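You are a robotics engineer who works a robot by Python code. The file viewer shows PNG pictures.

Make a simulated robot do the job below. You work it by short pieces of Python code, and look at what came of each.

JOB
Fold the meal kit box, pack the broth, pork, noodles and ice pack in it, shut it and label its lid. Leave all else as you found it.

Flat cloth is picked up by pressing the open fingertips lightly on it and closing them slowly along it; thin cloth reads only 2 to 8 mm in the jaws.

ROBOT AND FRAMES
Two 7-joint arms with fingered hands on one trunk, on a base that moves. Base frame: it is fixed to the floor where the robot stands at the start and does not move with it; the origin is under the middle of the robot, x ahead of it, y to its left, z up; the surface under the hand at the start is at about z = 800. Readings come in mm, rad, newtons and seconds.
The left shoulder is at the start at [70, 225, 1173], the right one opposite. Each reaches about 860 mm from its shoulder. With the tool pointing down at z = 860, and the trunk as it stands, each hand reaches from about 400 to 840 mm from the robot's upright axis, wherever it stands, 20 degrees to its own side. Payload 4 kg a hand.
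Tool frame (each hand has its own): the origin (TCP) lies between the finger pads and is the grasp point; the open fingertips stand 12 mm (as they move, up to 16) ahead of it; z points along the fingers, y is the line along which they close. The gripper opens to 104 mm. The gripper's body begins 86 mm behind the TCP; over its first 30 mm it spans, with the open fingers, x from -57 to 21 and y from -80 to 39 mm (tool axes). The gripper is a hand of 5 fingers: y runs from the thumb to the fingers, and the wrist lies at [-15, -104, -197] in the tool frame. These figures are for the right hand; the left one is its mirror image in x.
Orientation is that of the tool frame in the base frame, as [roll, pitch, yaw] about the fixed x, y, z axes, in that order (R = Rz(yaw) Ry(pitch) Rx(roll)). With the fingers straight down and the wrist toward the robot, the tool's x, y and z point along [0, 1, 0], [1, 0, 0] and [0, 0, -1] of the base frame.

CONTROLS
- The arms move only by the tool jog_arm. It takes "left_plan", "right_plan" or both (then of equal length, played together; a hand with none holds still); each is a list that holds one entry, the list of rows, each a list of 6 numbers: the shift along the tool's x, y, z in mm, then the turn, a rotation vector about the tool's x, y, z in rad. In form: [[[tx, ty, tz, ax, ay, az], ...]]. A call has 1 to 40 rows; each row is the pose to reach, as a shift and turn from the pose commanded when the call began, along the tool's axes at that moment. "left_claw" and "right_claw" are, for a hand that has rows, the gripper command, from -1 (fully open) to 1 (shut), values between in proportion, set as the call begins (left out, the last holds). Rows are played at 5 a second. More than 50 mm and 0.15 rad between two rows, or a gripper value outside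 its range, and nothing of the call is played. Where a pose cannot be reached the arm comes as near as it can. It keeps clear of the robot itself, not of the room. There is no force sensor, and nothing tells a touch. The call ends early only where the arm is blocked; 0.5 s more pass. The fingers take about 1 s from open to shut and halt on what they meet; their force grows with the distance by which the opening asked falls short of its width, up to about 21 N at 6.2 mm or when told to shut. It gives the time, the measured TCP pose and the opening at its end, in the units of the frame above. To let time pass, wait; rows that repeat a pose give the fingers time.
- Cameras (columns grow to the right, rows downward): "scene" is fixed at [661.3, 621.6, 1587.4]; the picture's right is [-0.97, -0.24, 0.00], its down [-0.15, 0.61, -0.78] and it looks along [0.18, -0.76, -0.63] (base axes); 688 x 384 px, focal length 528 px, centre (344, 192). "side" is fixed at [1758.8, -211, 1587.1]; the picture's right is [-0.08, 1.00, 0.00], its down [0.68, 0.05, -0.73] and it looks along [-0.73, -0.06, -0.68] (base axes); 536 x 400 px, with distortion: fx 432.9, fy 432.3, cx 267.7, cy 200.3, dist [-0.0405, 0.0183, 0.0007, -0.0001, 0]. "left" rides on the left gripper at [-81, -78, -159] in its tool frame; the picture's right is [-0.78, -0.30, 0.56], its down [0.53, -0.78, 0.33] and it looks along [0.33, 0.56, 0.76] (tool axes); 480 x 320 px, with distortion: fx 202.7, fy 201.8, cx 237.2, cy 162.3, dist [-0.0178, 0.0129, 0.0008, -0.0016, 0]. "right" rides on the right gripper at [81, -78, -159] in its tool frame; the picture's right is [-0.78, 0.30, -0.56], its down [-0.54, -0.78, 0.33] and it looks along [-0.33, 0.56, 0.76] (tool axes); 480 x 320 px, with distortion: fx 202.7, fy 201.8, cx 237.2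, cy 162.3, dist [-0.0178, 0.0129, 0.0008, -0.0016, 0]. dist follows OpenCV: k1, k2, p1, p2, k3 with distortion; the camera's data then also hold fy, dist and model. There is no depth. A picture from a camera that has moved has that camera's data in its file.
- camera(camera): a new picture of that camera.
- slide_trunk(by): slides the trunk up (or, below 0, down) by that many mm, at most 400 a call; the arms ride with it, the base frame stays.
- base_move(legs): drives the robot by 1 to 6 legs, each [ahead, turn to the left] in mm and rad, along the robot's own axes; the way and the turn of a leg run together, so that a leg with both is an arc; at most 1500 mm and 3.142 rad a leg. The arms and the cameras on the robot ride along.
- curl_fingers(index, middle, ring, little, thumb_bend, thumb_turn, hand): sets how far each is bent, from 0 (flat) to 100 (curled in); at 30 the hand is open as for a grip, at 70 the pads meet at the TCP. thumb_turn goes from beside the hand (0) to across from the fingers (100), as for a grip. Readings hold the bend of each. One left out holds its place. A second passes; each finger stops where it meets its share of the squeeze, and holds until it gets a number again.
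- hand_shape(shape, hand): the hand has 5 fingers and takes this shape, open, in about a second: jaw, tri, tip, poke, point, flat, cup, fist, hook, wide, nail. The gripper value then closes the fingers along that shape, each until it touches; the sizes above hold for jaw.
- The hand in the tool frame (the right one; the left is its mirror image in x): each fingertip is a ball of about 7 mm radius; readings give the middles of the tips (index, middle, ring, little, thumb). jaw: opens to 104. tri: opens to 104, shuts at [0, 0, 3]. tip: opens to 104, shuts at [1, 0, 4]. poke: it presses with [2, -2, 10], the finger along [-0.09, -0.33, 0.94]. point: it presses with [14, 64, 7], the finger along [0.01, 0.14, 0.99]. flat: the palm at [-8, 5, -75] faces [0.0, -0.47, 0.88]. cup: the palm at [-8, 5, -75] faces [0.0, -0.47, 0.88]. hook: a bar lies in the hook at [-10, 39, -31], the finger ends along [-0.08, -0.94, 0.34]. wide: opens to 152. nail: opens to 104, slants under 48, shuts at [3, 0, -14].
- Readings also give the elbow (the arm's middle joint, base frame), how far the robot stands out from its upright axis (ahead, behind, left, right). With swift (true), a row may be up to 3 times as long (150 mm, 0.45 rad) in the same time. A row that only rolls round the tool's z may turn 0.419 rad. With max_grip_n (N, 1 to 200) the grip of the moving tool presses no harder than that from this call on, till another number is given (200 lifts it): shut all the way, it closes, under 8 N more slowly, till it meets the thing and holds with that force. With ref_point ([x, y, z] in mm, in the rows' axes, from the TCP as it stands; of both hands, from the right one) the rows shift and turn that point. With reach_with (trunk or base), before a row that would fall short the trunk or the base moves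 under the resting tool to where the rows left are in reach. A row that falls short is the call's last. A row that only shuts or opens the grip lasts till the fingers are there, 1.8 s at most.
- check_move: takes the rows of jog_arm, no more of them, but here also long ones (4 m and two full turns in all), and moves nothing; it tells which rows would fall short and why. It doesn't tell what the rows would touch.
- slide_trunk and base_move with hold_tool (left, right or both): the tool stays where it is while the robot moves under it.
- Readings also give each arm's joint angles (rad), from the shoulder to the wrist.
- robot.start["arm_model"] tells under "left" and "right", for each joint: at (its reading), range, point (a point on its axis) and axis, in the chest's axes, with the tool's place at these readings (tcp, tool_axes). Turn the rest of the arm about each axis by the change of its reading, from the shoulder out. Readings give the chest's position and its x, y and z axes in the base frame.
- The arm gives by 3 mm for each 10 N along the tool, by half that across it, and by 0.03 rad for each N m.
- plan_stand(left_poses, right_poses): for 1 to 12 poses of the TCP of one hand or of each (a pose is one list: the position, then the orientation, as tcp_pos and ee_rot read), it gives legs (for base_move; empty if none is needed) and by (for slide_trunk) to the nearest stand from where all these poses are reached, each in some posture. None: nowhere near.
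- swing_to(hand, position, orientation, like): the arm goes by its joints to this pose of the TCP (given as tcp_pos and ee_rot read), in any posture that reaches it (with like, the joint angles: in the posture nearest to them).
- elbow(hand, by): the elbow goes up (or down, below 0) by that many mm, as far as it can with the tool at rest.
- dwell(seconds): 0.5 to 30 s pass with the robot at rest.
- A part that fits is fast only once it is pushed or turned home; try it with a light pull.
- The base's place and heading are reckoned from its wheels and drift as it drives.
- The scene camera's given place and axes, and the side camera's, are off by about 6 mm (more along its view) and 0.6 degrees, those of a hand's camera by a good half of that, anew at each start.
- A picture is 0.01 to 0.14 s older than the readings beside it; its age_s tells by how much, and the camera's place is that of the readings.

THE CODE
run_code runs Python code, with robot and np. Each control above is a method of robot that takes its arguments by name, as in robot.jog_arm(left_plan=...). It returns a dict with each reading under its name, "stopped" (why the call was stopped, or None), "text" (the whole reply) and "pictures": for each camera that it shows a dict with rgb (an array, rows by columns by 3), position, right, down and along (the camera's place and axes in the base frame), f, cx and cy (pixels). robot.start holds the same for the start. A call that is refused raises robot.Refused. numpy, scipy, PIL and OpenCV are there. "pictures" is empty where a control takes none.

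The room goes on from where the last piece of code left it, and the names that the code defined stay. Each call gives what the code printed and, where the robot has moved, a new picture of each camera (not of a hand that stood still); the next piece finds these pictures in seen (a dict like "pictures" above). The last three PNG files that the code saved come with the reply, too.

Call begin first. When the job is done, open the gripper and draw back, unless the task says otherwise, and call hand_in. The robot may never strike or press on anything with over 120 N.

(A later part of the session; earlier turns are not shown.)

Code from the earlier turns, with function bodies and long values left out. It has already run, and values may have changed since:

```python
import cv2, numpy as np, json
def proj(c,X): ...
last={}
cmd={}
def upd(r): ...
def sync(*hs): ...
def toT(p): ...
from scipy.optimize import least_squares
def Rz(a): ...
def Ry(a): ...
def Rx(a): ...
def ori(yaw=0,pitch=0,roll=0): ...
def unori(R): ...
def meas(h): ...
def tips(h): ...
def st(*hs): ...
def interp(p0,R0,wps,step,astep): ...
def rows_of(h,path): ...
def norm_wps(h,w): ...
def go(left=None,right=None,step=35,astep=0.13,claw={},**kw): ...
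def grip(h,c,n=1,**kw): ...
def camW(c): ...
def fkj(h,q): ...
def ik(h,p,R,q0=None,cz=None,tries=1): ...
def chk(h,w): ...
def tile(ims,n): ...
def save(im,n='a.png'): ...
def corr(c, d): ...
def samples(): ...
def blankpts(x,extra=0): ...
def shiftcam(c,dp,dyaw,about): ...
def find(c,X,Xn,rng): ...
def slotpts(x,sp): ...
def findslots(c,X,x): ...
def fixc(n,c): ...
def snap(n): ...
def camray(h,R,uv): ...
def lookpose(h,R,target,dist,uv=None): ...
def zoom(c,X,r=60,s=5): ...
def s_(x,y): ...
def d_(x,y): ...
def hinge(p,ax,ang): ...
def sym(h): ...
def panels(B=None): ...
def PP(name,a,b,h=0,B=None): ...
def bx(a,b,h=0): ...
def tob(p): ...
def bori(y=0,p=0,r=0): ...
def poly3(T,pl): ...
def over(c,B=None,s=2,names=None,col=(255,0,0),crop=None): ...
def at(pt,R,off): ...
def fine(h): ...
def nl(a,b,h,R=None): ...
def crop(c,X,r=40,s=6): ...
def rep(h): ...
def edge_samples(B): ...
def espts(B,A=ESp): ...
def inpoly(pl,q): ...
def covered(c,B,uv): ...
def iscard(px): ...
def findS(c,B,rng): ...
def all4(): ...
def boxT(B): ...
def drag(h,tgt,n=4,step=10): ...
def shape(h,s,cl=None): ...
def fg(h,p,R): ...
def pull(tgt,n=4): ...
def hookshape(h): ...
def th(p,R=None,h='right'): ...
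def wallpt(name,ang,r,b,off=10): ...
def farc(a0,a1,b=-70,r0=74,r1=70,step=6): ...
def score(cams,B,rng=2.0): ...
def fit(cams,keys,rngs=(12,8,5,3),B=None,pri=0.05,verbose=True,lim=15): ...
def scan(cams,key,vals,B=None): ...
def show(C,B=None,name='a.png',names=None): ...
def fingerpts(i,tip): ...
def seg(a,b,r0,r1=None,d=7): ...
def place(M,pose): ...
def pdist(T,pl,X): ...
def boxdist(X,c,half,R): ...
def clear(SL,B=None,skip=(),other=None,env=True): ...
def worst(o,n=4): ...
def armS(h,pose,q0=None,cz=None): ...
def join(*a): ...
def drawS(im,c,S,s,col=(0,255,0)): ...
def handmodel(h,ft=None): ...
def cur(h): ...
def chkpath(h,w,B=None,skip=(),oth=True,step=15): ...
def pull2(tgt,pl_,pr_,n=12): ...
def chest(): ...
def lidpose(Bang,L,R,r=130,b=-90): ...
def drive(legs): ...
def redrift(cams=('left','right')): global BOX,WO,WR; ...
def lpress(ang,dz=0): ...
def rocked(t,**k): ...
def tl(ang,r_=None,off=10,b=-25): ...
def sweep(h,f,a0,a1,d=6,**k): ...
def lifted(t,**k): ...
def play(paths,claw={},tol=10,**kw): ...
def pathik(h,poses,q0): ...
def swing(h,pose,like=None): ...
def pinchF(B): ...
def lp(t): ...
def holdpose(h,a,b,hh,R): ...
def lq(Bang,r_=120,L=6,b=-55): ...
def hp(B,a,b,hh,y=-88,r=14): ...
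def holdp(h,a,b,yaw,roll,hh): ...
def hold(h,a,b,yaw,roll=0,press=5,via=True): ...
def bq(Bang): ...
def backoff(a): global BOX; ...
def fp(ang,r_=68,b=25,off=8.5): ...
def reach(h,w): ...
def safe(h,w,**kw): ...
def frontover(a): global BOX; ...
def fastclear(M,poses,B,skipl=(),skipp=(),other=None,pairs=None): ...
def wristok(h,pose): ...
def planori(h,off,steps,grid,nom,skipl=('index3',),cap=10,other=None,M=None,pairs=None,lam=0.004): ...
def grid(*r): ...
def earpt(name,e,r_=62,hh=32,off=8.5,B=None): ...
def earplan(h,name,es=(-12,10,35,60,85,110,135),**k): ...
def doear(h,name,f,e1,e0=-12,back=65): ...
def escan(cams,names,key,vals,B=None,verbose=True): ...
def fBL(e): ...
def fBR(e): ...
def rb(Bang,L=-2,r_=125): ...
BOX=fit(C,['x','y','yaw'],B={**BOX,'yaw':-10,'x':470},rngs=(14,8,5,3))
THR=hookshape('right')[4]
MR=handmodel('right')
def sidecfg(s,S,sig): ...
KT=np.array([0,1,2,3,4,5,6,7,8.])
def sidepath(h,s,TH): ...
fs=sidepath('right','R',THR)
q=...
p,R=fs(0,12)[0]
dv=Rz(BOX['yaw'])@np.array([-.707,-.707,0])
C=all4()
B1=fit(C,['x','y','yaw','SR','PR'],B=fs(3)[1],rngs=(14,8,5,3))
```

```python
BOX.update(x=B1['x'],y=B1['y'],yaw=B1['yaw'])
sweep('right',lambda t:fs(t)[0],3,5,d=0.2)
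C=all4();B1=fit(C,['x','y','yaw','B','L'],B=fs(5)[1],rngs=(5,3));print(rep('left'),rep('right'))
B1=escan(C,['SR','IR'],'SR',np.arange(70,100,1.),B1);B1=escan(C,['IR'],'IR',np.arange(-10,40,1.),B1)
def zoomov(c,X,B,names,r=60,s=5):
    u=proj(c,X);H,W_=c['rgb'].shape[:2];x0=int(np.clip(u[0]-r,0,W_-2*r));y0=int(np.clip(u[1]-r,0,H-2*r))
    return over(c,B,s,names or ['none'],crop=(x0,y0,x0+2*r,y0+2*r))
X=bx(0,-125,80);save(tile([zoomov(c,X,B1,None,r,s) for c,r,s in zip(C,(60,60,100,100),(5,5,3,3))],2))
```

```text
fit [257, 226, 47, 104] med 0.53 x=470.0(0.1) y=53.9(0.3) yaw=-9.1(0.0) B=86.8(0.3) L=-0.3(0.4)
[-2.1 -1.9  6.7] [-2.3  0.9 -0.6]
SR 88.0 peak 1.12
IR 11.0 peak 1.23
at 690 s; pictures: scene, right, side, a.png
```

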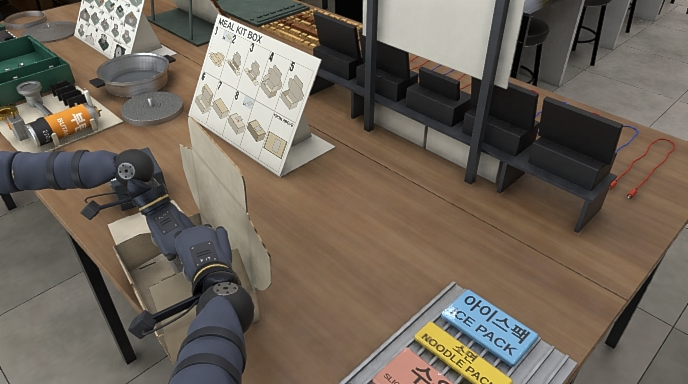

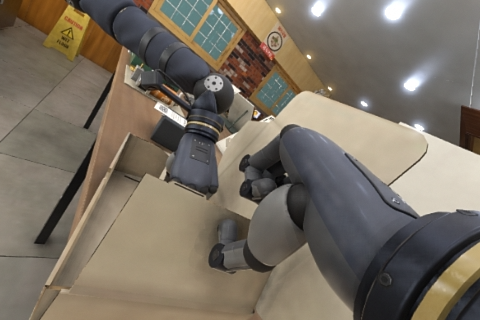

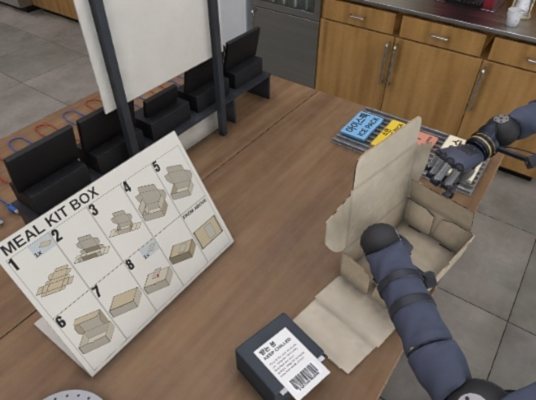

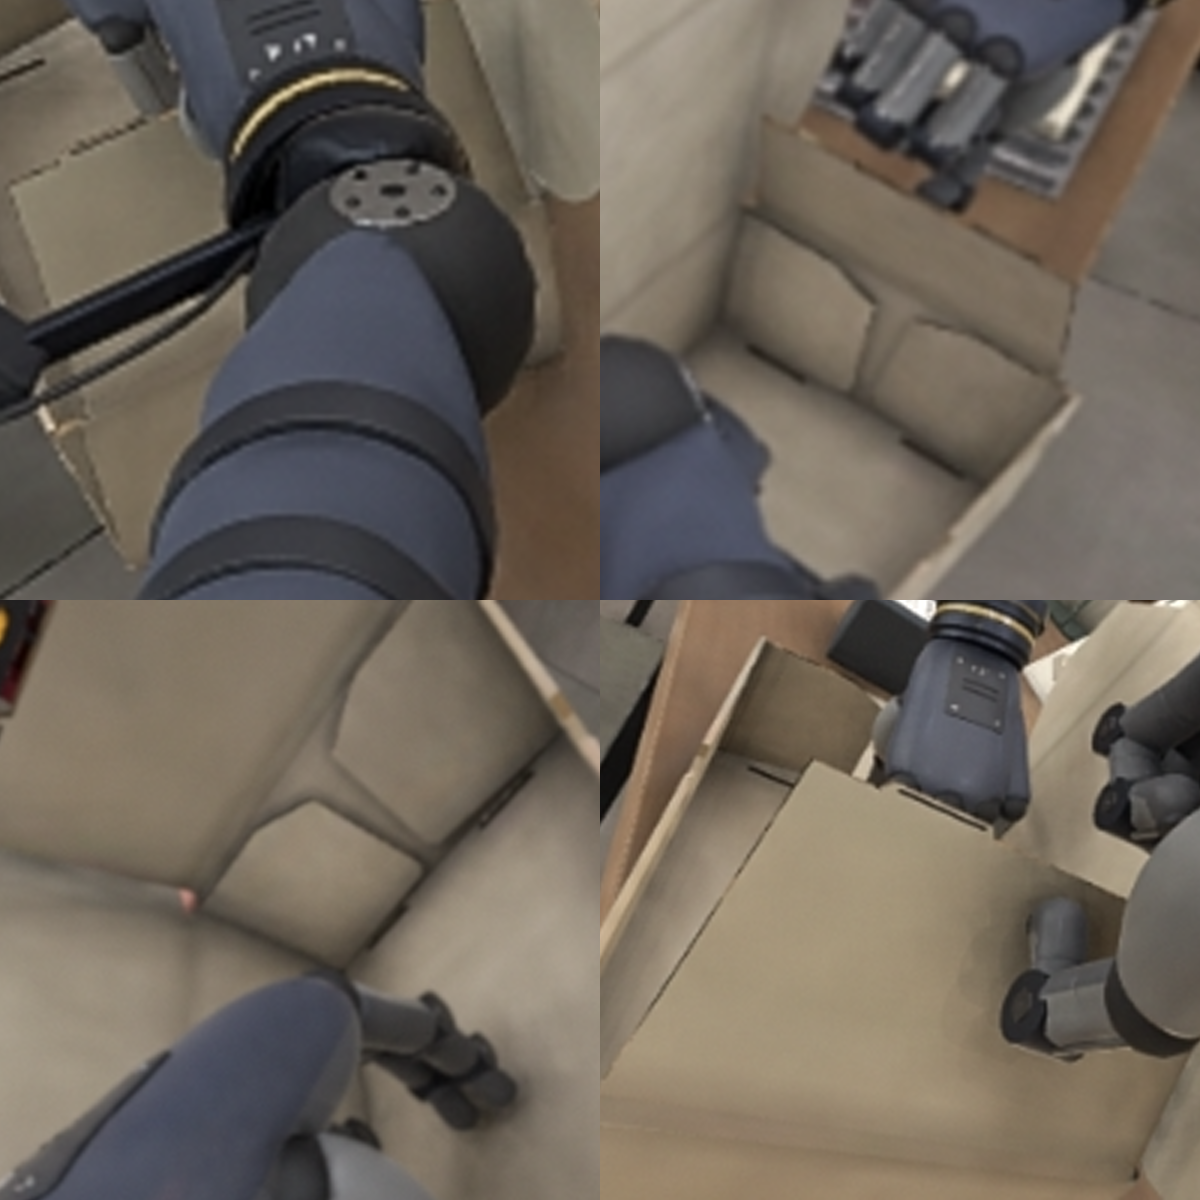

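```python
sweep('right',lambda t:fs(t)[0],5,7.5,d=0.2)
C=all4();B1=fs(7.5)[1];print(rep('left'),rep('right'))
B1=escan(C,['SR'],'SR',np.arange(70,100,1.),B1);B1=escan(C,['IR'],'IR',np.arange(20,80,1.),B1)
X=bx(0,-110,70);save(tile([zoomov(c,X,B1,None,r,s) for c,r,s in zip(C,(60,60,100,150),(5,5,3,2))],2))
```

```text
[-2.1 -1.8  6.7] [0.3 0.4 0.8]
SR 87.0 peak 1.18
IR 47.0 peak 1.3
at 693 s; pictures: scene, right, side, a.png
```

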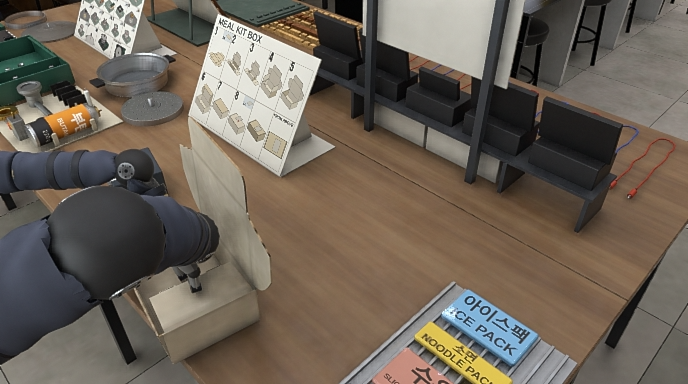

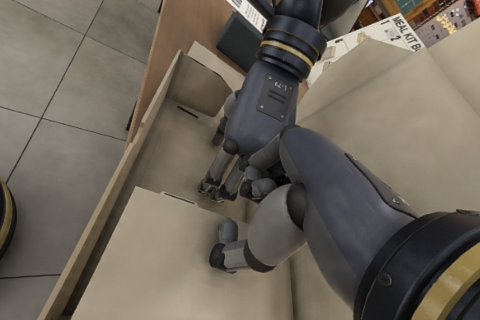

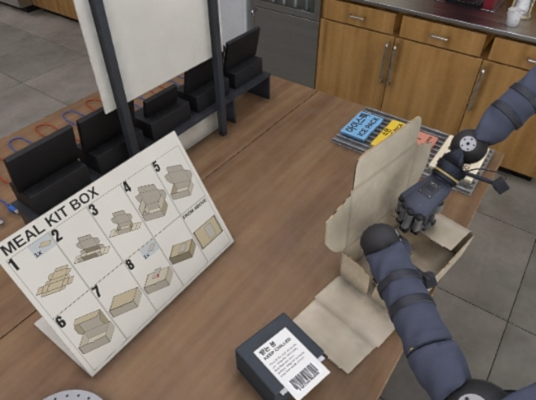

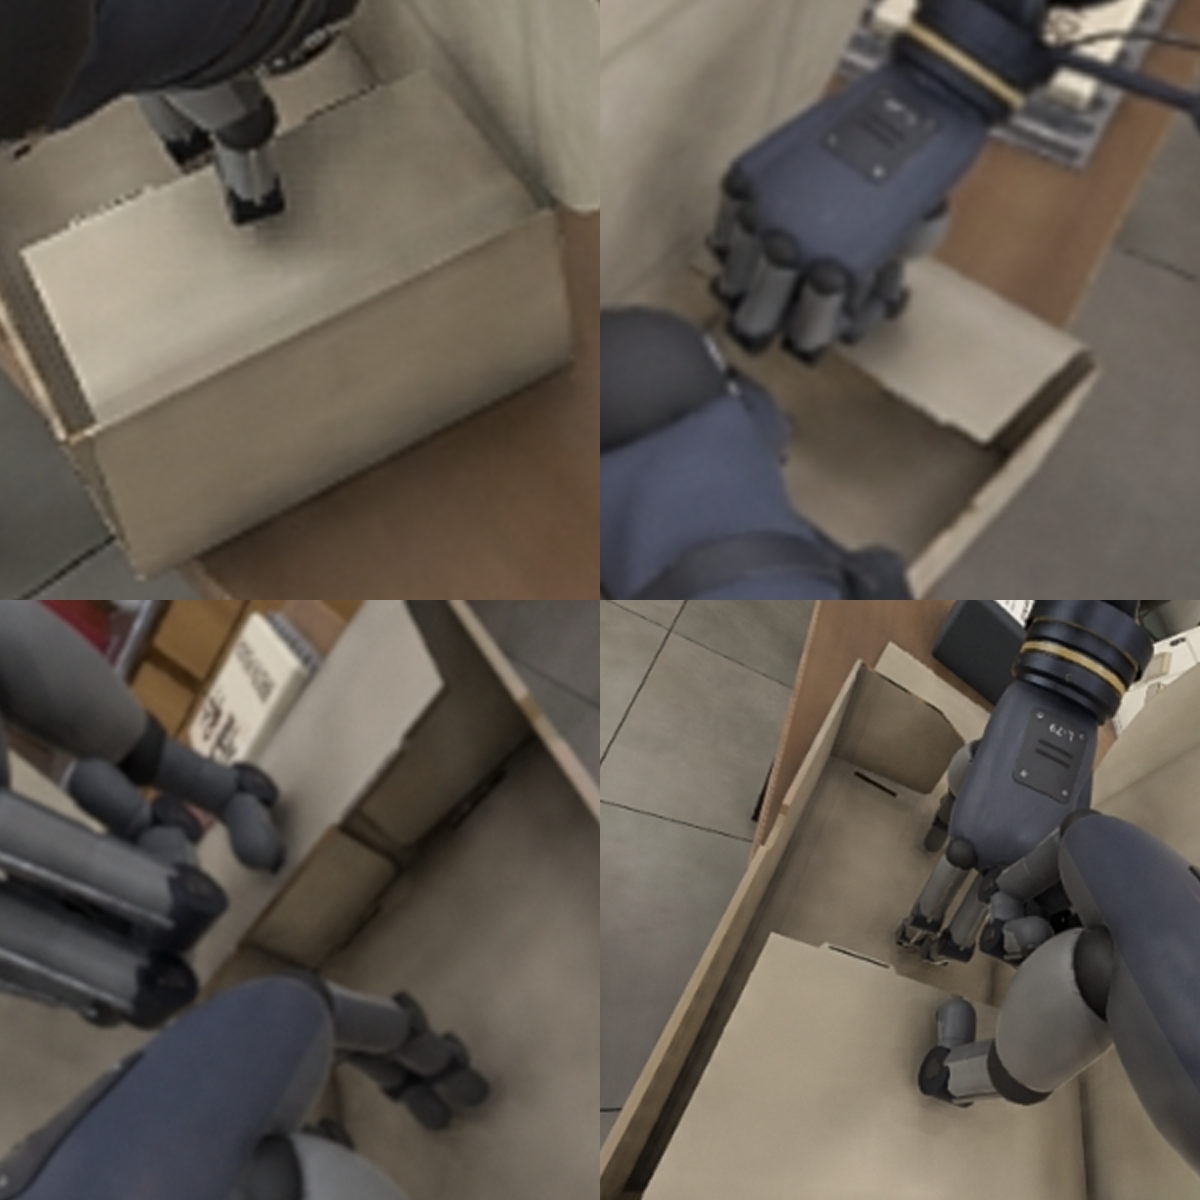

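```python
sweep('right',lambda t:fs(t)[0],7.5,3.3,d=0.3)
go(right=cmd['right'][0]+Rz(BOX['yaw'])@[0,-40,15],step=12)
C=all4();B1=sidecfg('R',55,40)
for k in range(2):
    B1=escan(C,['SR'],'SR',np.arange(35,85,1.),B1);B1=escan(C,['IR'],'IR',np.arange(-10,60,1.),B1)
B1=fit(C,['x','y','yaw','SR','PR','B','L'],B=B1,rngs=(8,5,3))
shape('right','tri',-1);TAB={}
```

```text
SR 63.0 peak 1.14
IR 25.0 peak 1.32
SR 63.0 peak 1.14
IR 25.0 peak 1.32
fit [209, 235, 65, 233] med 0.43 x=470.1(0.1) y=54.8(0.2) yaw=-9.1(0.0) SR=64.5(0.5) PR=17.4(0.6) B=87.2(0.3) L=-1.0(0.4)
at 700 s; pictures: scene, right, side
```

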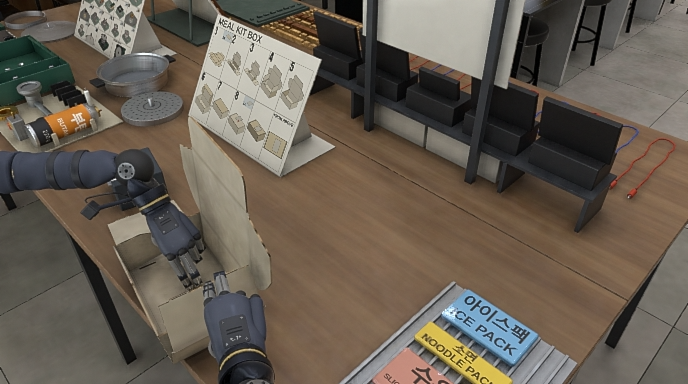

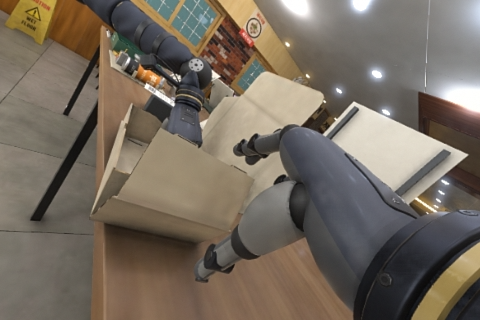

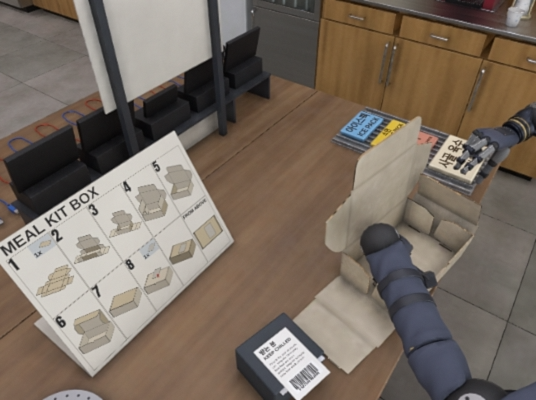

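```python
BOX.update({k:B1[k] for k in('x','y','yaw','SR','PR','IR','B','L')})
shape('right','jaw',-1)
def jawtips(h,c):
    m=1 if h=='right' else -1;y=33.3-26*c
    return np.array([[6,y,3.6],[-11,y,3.9],[-27.5,y+.5,0],[-42.7,y+2,-19+7*min(1,c+1)],[0,-(33-26*c),3]])*[m,1,1]
def rollstep(h,s,S,sig,D=None,gap=0,a=-10):
    m=1 if s=='R' else -1;B=sidecfg(s,S,sig)
    r0=np.interp(sig,[40,130,180],[63,60,52]);h0=np.interp(sig,[40,95,125,150,180],[62,62,50,38,31])
    def pts(x): return PP('S'+s,a,-m*(127+x[1]),-9.8,B),PP('I'+s,a,-m*(213.5+x[0]),-8.5-gap,B)
    x=np.array([r0,h0])
    if D is not None: x=least_squares(lambda x:np.r_[(x-[r0,h0])*.1,np.linalg.norm(np.subtract(*pts(x)))-D],x).x
    T,F_=pts(x);d=tob(F_)-tob(T);D=np.linalg.norm(d);pitch=np.degrees(np.arctan2(d[2],m*d[1]));c=(66.3-D)/52
    return at((T+F_)/2,bori(m*90,pitch,0),[0,0,3.4]),c,B,(D,pitch,*x)
def rollplan(h,s,sig0):
    out=[];Dp=None
    for sig in [sig0]+[x for x in(55,68,80,92,104,115,125,135,144,152,160,167,173,178) if x>sig0+5]:
        D=rollstep(h,s,90,sig)[3][0]
        if Dp is not None and abs(D-Dp)<3.5: D=Dp if abs(D-Dp)<2.2 else Dp-3.6
        out.append((sig,)+rollstep(h,s,90,sig,D));Dp=D
    return out
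RPL=rollplan('right','R',46);q=last['right_joint angles']
for sig,pose,c,B,info in RPL:
    e,q,A=armS('right',pose,q0=q);M=handmodel('right',jawtips('right',c))
    print(sig,np.round(info),round(c,2),e,worst(clear(join(place(M,pose),A),B,skip=(('thumb3','SR'),('index3','IR'),('middle3','IR')),other=cur('left')),3))
```

```text
46 [90. 55. 63. 62.] -0.45 0.0 thumb3/FR:-1 ring3/IR:3 thumb3/BR:11
55 [90. 49. 63. 61.] -0.45 0.0 thumb3/FR:-1 ring3/IR:3 thumb3/BR:11
68 [86. 39. 62. 62.] -0.38 0.0 thumb3/FR:-1 ring3/IR:3 thumb3/BR:11
80 [83. 30. 61. 63.] -0.31 0.0 thumb3/FR:-1 ring3/IR:3 thumb3/BR:11
92 [83. 21. 63. 61.] -0.31 0.0 thumb3/FR:-1 ring3/IR:3 thumb3/BR:10
104 [78. 15. 61. 58.] -0.22 0.0 thumb3/FR:-1 ring3/IR:3 thumb3/BR:10
115 [74.  9. 60. 54.] -0.15 0.0 thumb3/FR:-1 ring3/IR:3 thumb3/BR:10
125 [69.  5. 60. 50.] -0.05 0.0 thumb3/FR:-1 ring3/IR:3 thumb3/BR:10
135 [63.  2. 59. 45.] 0.07 0.0 thumb3/FR:-1 ring3/IR:3 thumb3/BR:10
144 [56.  0. 58. 41.] 0.2 0.0 thumb3/FR:-1 ring3/IR:3 thumb3/BR:10
152 [49. -1. 56. 38.] 0.33 0.0 thumb3/FR:-1 ring3/IR:2 little3/IR:9
160 [42. -4. 55. 36.] 0.46 0.0 thumb3/FR:-1 ring3/IR:2 little3/IR:8
167 [36. -5. 54. 34.] 0.59 0.0 thumb3/FR:-1 ring3/IR:2 little3/IR:7
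173 [30. -6. 53. 33.] 0.69 0.0 thumb3/FR:-1 ring3/IR:1 little3/IR:5
178 [26. -5. 52. 31.] 0.78 0.0 thumb3/FR:-1 ring3/IR:1 little3/IR:4
at 701 s; pictures: scene, side
```

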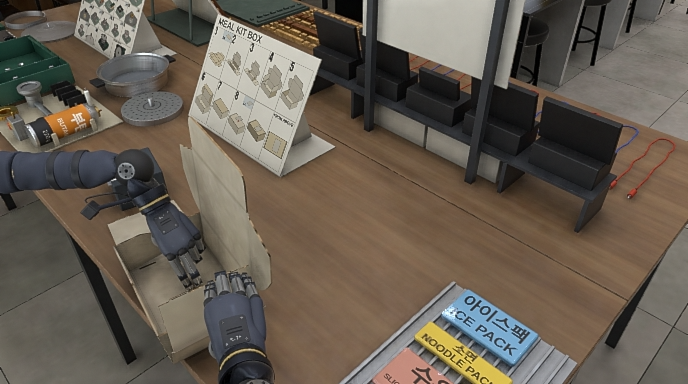

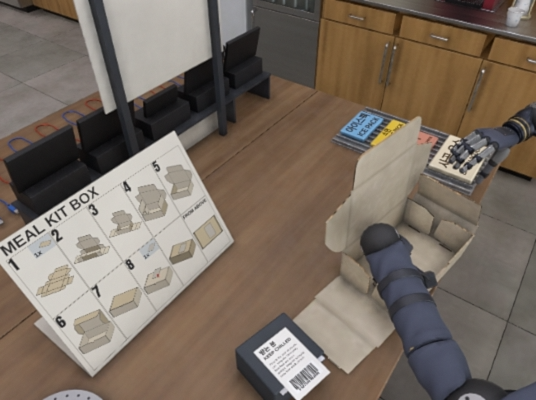

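```python
def rollapproach(h,s,PL_,S0,sig0):
    m=1 if s=='R' else -1;sig,(p,R),c,B,info=PL_[0];off=jawtips(h,c)[:2].mean(0)*[0,1,1]
    grip(h,c,3)
    w=[at(PP('I'+s,-10,-m*(213.5+info[2]),-8.5-g,sidecfg(s,S,np.interp(S,[S0,90],[sig0,sig]))),R,off) for S,g in((S0,25),(S0,6),(S0+(90-S0)*.33,0),(S0+(90-S0)*.66,0),(90,0))]
    safe(h,w[0]);fine(h);reach(h,w[1:]+[x[1] for x in PL_]);go(**{h:w[1:]},step=8)
def rollrun(h,PL_,lo,hi):
    o='left' if h=='right' else 'right'
    for sig,pose,c,B,info in PL_:
        if lo<sig<=hi:
            play({h:interp(*cmd[h],[pose],12,0.1)},{h:c})
            T=tob(tips(h));print(sig,'w',last[h+'_grip_width'],round(info[0]-15,1),'idx',T[0].round(),'mid',T[1].round(),'th',T[4].round(),'err',rep(h))
rollapproach('right','R',RPL,BOX['SR'],BOX['PR']+BOX['IR'])
rollrun('right',RPL,46,135)
C=all4();B1=fit(C,['x','y','yaw','B','L'],B=sidecfg('R',90,135),rngs=(5,3))
X=bx(0,-110,60);save(tile([zoomov(c,X,B1,None,r,s) for c,r,s in zip(C,(60,60,100,150),(5,5,3,2))],2))
```

```text
55 w 69.9 74.8 idx [-13. -79. 125.] mid [  4. -79. 126.] th [  -8. -137.   63.] err [ 3.1 -0.1 -0.4]
68 w 70.6 71.2 idx [-13. -69. 117.] mid [  4. -68. 117.] th [  -8. -137.   64.] err [2.5 1.  1.2]
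80 w 66.8 67.6 idx [-12. -68. 101.] mid [  4. -64. 103.] th [  -7. -137.   62.] err [ 3.1 -0.3 -1.5]
92 w 67.1 67.6 idx [-14. -60.  91.] mid [  3. -60.  92.] th [  -9. -137.   62.] err [1.7 0.9 1.3]
104 w 62.4 62.7 idx [-13. -61.  78.] mid [  5. -59.  80.] th [  -6. -136.   60.] err [3.4 0.8 1.5]
115 w 56.1 58.9 idx [-14. -66.  66.] mid [  3. -66.  68.] th [  -7. -136.   56.] err [ 2.2 -0.8  0.8]
125 w 54.2 54.1 idx [-14. -68.  56.] mid [  3. -66.  55.] th [  -7. -136.   51.] err [2.3 0.7 0.6]
135 w 50.4 47.8 idx [-14. -71.  46.] mid [  3. -72.  46.] th [  -8. -135.   45.] err [ 1.8  0.7 -1.4]
fit [243, 246, 85, 79] med 0.59 x=471.3(0.1) y=53.1(0.2) yaw=-8.9(0.0) B=87.9(0.3) L=-1.5(0.4)
at 715 s; pictures: scene, right, side, a.png
```

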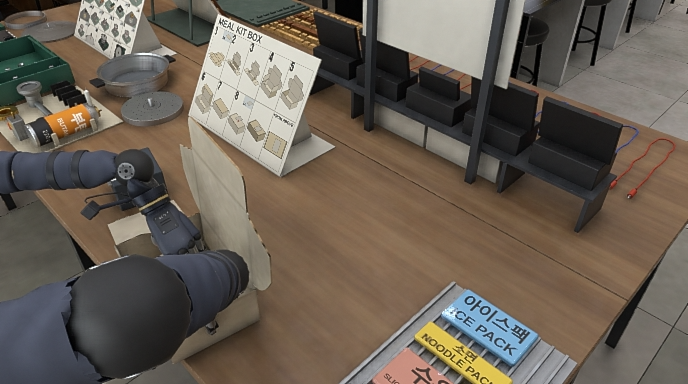

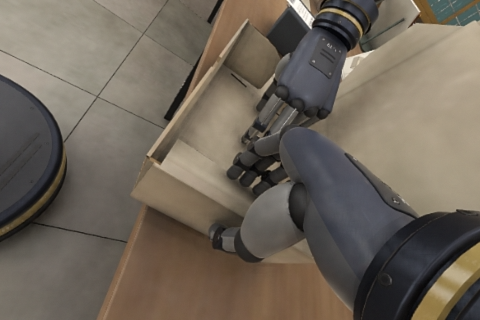

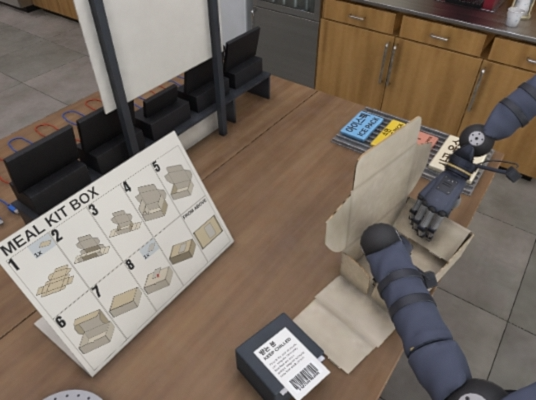

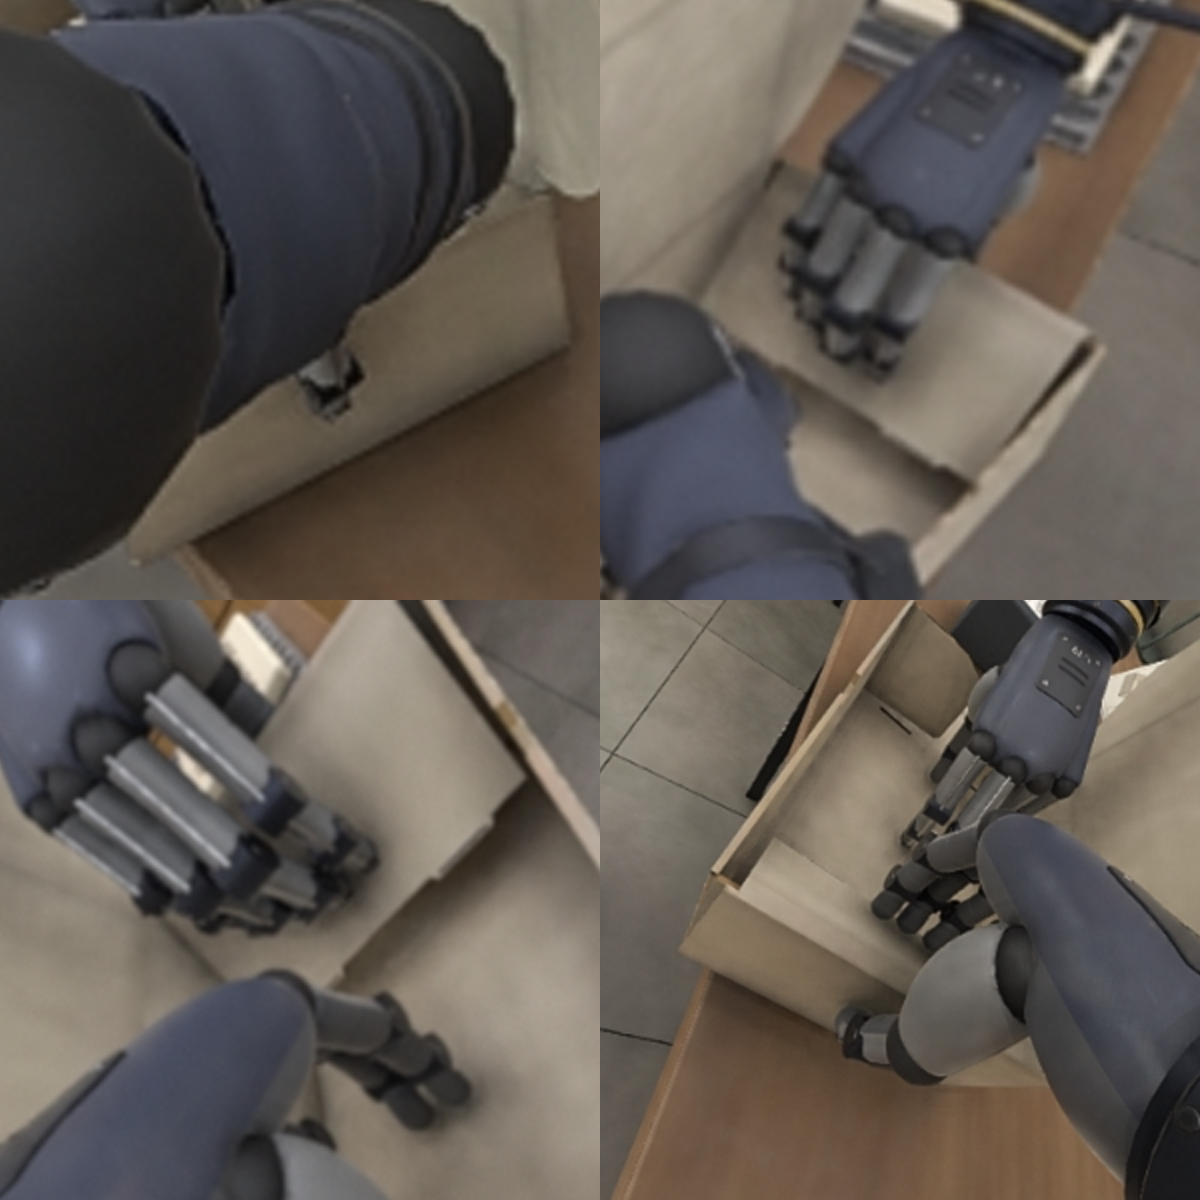

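```python
rollrun('right',RPL,135,180)
grip('right',1,5);T=tob(tips('right'));print(last['right_grip_width'],T.round(1).tolist(),rep('right'))
C=all4()
X=bx(0,-115,40);save(tile([zoomov(c,X,B1,None,r,s) for c,r,s in zip(C,(60,60,100,150),(5,5,3,2))],2))
```

```text
144 w 40.5 40.9 idx [-12. -85.  41.] mid [  7. -84.  41.] th [  -6. -136.   42.] err [ 4.6 -2.  -0.3]
152 w 35.2 34.2 idx [-12. -92.  37.] mid [  4. -91.  37.] th [  -6. -135.   38.] err [ 3.6 -1.6 -0.4]
160 w 29.7 27.2 idx [-14. -98.  33.] mid [  3. -96.  34.] th [  -7. -133.   37.] err [ 2.3 -1.2 -0.9]
167 w 24.3 20.9 idx [ -13. -100.   33.] mid [   3. -100.   32.] th [  -7. -133.   36.] err [1.8 1.3 1. ]
173 w 22.8 15.3 idx [ -14. -100.   32.] mid [   3. -100.   32.] th [  -7. -133.   36.] err [2.2 3.8 2.5]
178 w 22.4 10.7 idx [ -14. -102.   34.] mid [   3. -101.   33.] th [  -7. -135.   38.] err [2.4 4.5 4.7]
21.9 [[-12.8, -102.5, 33.3], [3.6, -102.8, 33.5], [20.2, -103.0, 36.5], [34.7, -102.5, 48.5], [-7.1, -133.4, 37.5]] [2.6 3.7 4.5]
at 721 s; pictures: scene, right, side, a.png
```

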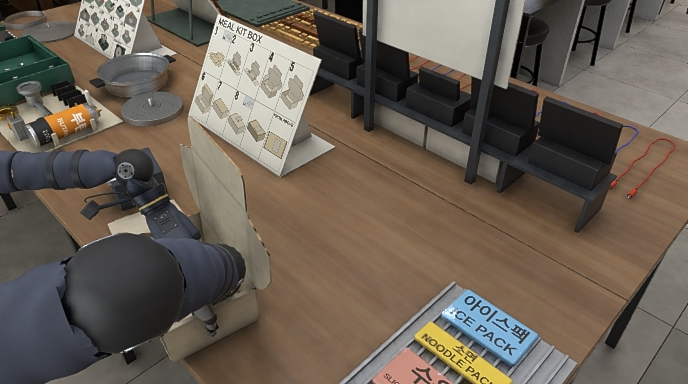

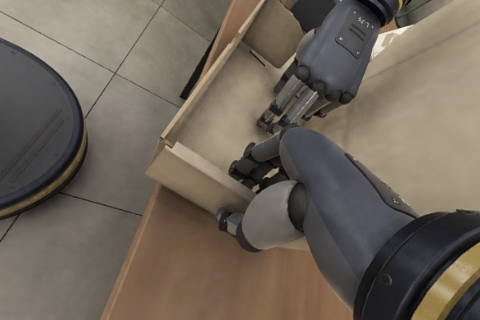

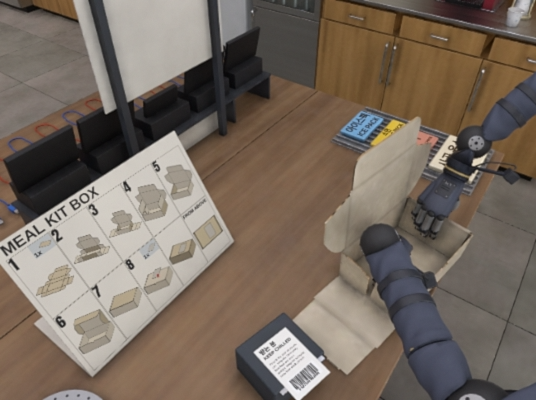

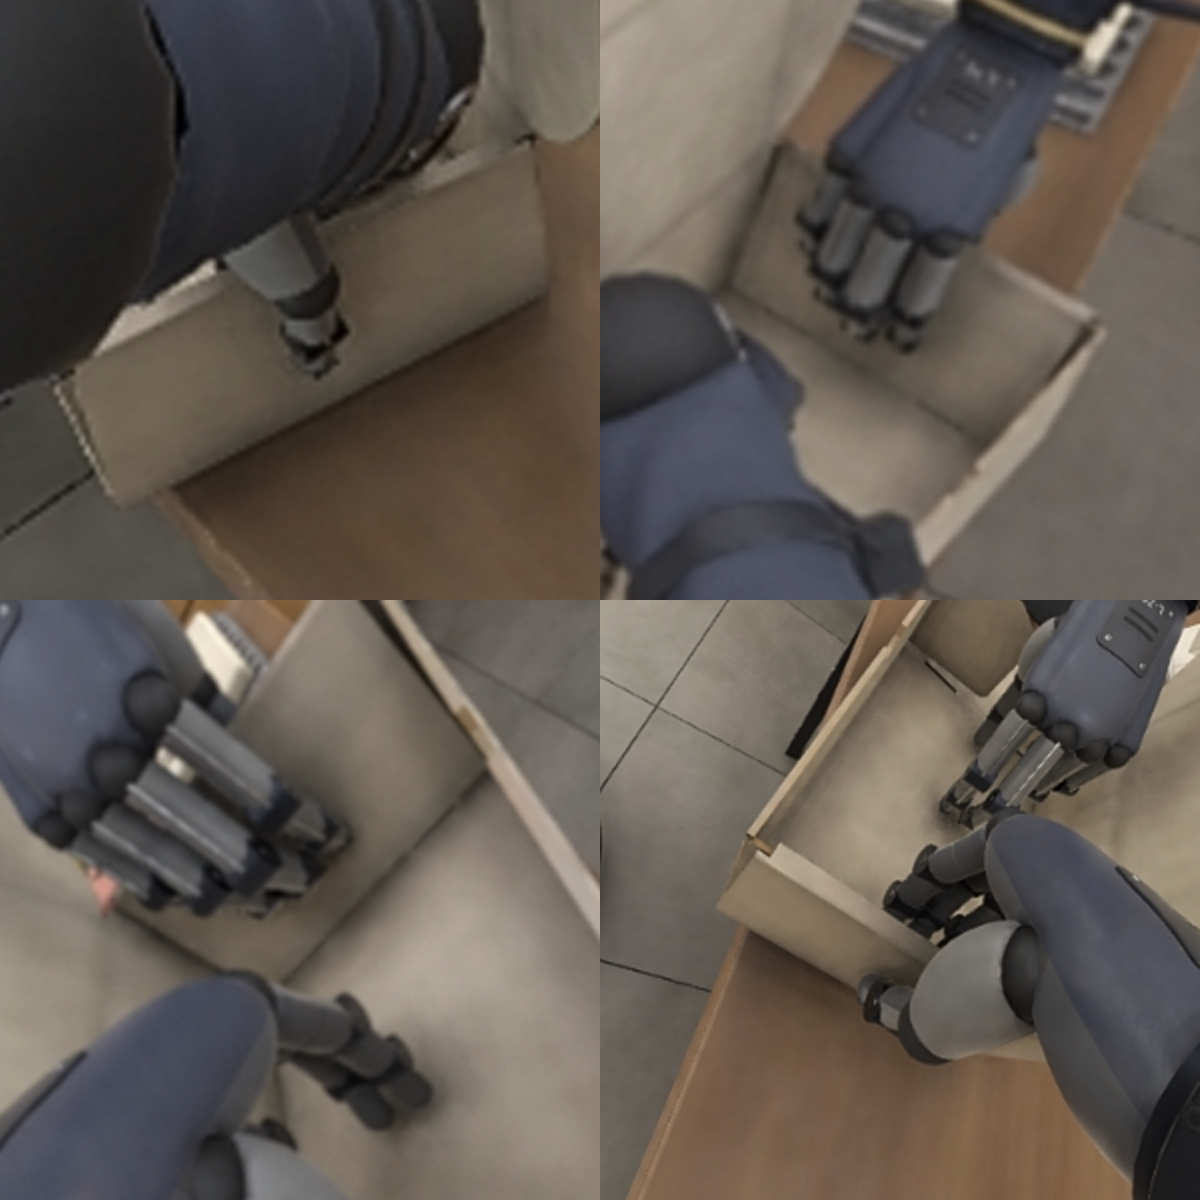

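```python
for k in range(4):
    go(right=cmd['right'][0]+Rz(BOX['yaw'])@[0,0.5,2.5],step=3);T=tob(tips('right'));print(last['right_grip_width'],T[[0,1,4]].round(1).tolist(),rep('right'),rep('left'))
```

```text
21.6 [[-12.8, -103.0, 33.6], [3.6, -103.3, 33.8], [-6.8, -134.1, 37.8]] [2.6 2.7 2.3] [-0.5  0.6  6.6]
20.1 [[-13.6, -104.9, 33.5], [3.4, -104.9, 34.0], [-6.8, -134.8, 37.4]] [ 2.6  1.5 -0.6] [-0.4  0.5  6.6]
18.1 [[-14.0, -106.6, 34.7], [2.7, -105.9, 35.7], [-7.8, -133.6, 38.3]] [ 2.3  1.1 -1.8] [-0.4  0.3  6.6]
15.8 [[-15.2, -108.0, 35.4], [1.6, -108.4, 37.1], [-8.0, -132.0, 39.4]] [ 1.   0.5 -3.8] [-0.4  0.2  6.9]
at 725 s; pictures: scene, right, side
```

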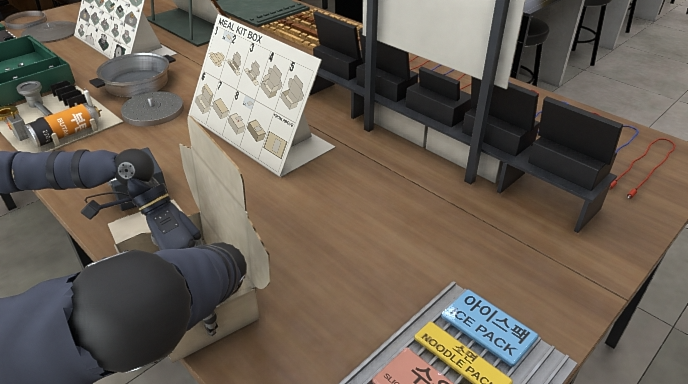

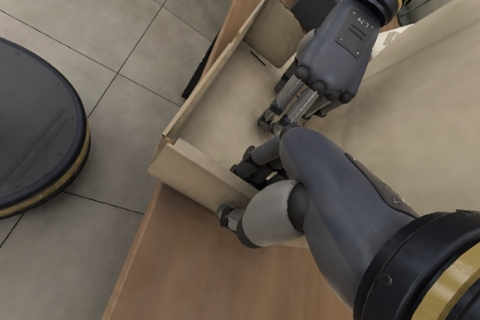

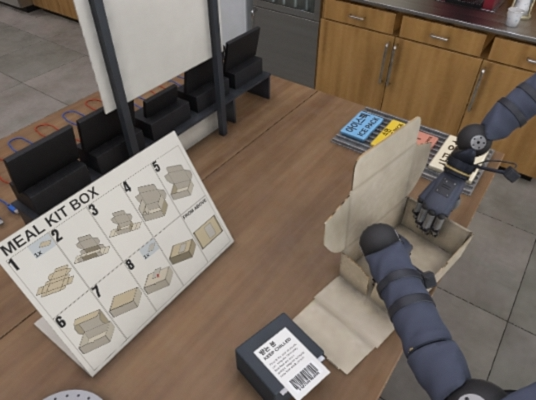

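```python
for k in range(3):
    upd(robot.dwell(seconds=1));T=tob(tips('right'));print(last['right_grip_width'],T[[0,1,4]].round(1).tolist(),rep('right'),rep('left'))
if last['right_grip_width']>10:
    for k in range(2):
        go(right=cmd['right'][0]+Rz(BOX['yaw'])@[0,-1.5,1.2],step=3);T=tob(tips('right'));print(last['right_grip_width'],T[[0,1,4]].round(1).tolist(),rep('right'),rep('left'))
        if last['right_grip_width']<10: break
C=all4()
X=bx(0,-115,40);save(tile([zoomov(c,X,B1,None,r,s) for c,r,s in zip(C,(60,60,100,150),(5,5,3,2))],2))
```

```text
9.8 [[-11.8, -112.6, 35.9], [3.8, -112.6, 38.3], [-6.2, -131.5, 39.3]] [ 4.1 -0.7 -3.5] [-0.   0.2  6.8]
9.8 [[-11.8, -112.6, 35.9], [3.8, -112.6, 38.3], [-6.2, -131.5, 39.3]] [ 4.1 -0.7 -3.5] [-0.1  0.1  6.8]
9.7 [[-12.1, -112.6, 35.8], [4.7, -112.2, 38.2], [-6.4, -131.5, 39.2]] [ 3.9 -0.7 -3.6] [-0.1  0.1  6.8]
at 729 s; pictures: scene, right, side, a.png
```

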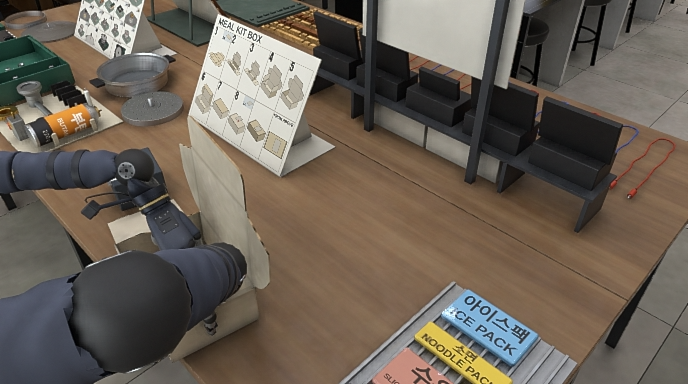

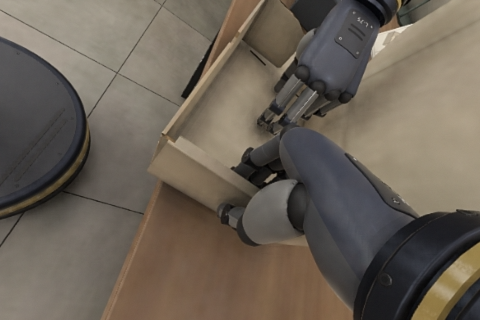

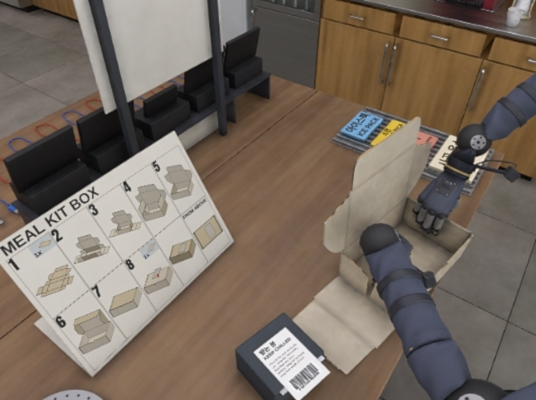

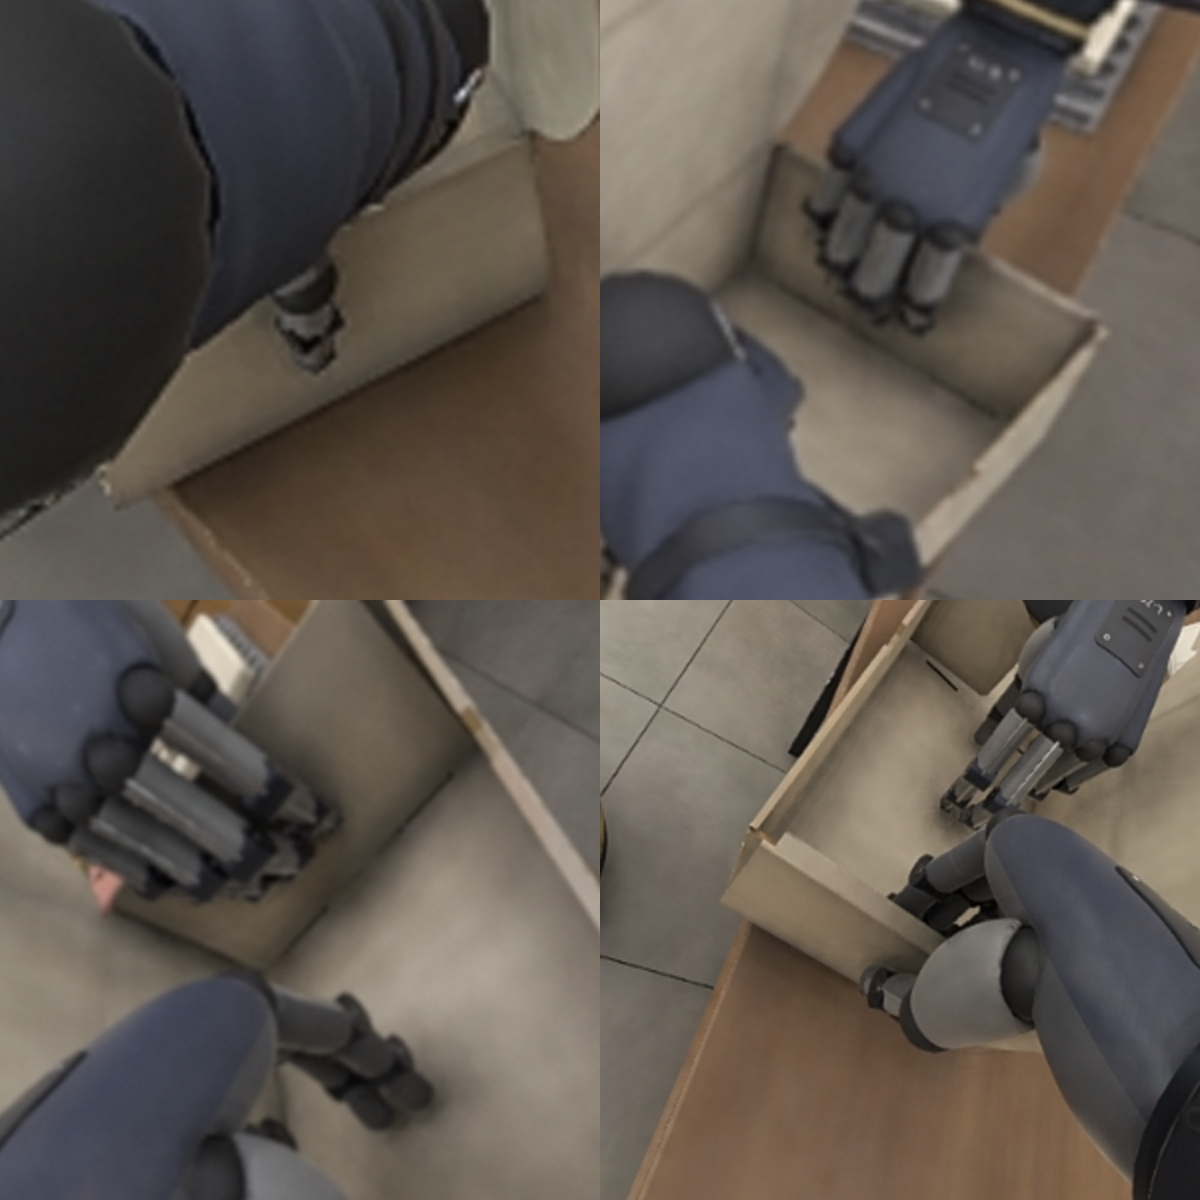

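```python
go(right=cmd['right'][0]+[0,0,-7],step=3);print(last['right_grip_width'],rep('right'))
go(right=cmd['right'][0]+[0,0,2.5],step=3)
grip('right',0.55,3);grip('right',0.1,3)
go(right=cmd['right'][0]+[0,0,75],step=20)
go(right=cmd['right'][0]+Rz(BOX['yaw'])@[-20,-70,10],step=25)
BOX.update(SR=90,PR=90,IR=90);C=all4();BOX=fit(C,['x','y','yaw','B','L'],rngs=(5,3))
X=bx(0,-115,40);save(tile([zoomov(c,X,BOX,None,r,s) for c,r,s in zip(C,(60,60,100,150),(5,5,3,2))],2))
```

```text
9.9 [2.4 0.3 1.9]
fit [237, 264, 107, 179] med 0.53 x=472.9(0.1) y=55.1(0.2) yaw=-9.1(0.0) B=88.7(0.3) L=-2.1(0.4)
at 735 s; pictures: scene, right, side, a.png
```

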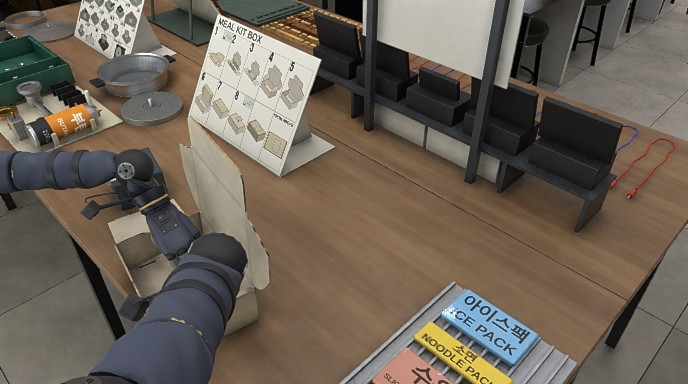

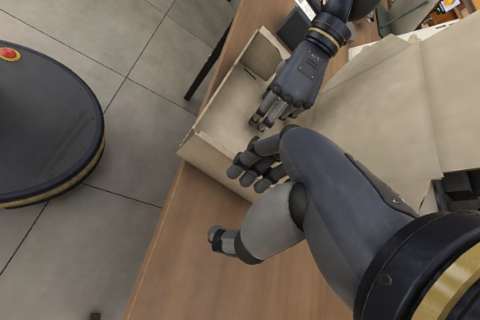

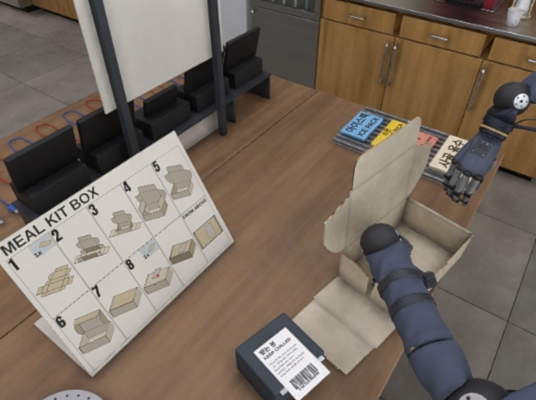

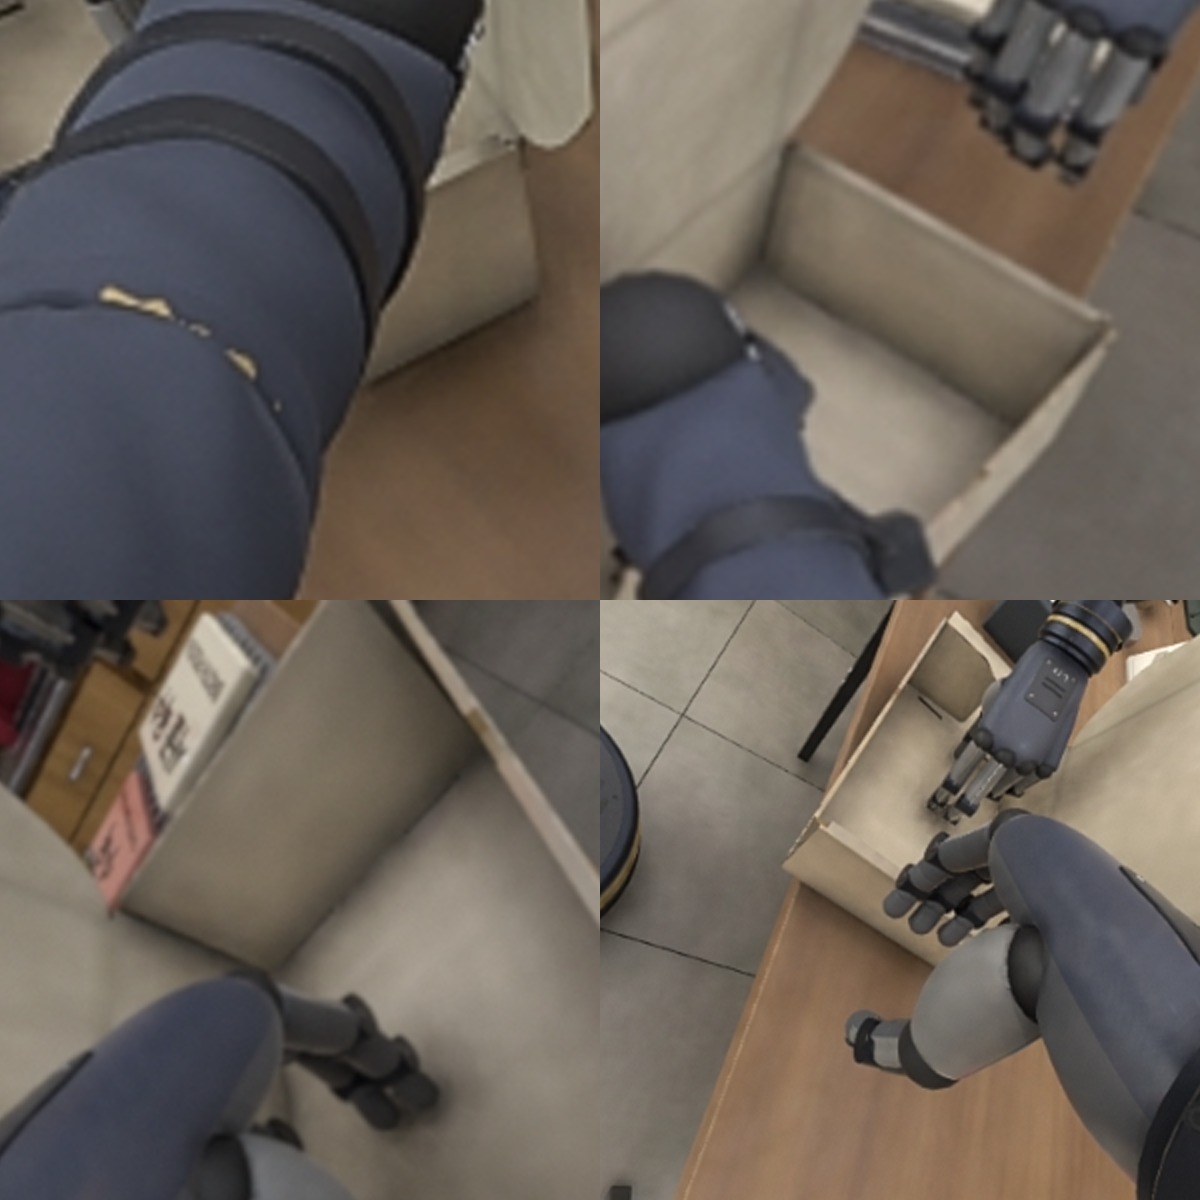

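```python
go(left=cmd['left'][0]+[0,0,15],floor=795,step=8)
safe('left',[cmd['left'][0]+[-15,0,105],(bx(-40,190,150),bori(-60,0,0))],m=1)
shape('right','tri',0.2)
def wallgrab(h,a=0,hh=55):
    m=1 if h=='right' else -1;R=bori(m*90,0,0)
    safe(h,[(bx(a,-m*124,130),R),(bx(a,-m*124,hh),R)],m=2);fine(h);grip(h,1,4);print('grab',last[h+'_grip_width'])
wallgrab('right')
drag('right',dict(x=474,y=-25,yaw=11),n=6,step=10)
C=all4();BOX=fit(C,['x','y','yaw','B','L'],rngs=(12,8,5,3));print(bx(-76,294),bx(-82,124))
```

```text
grab 6.8
fit [183, 258, 226, 46] med 0.5 x=486.4(0.2) y=-25.7(0.2) yaw=4.9(0.1) B=87.4(0.3) L=-0.9(0.5)
[385.50223902 260.69202281 802.        ] [394.05435813  90.80128952 802.        ]
at 750 s; pictures: scene, right, left, side
```

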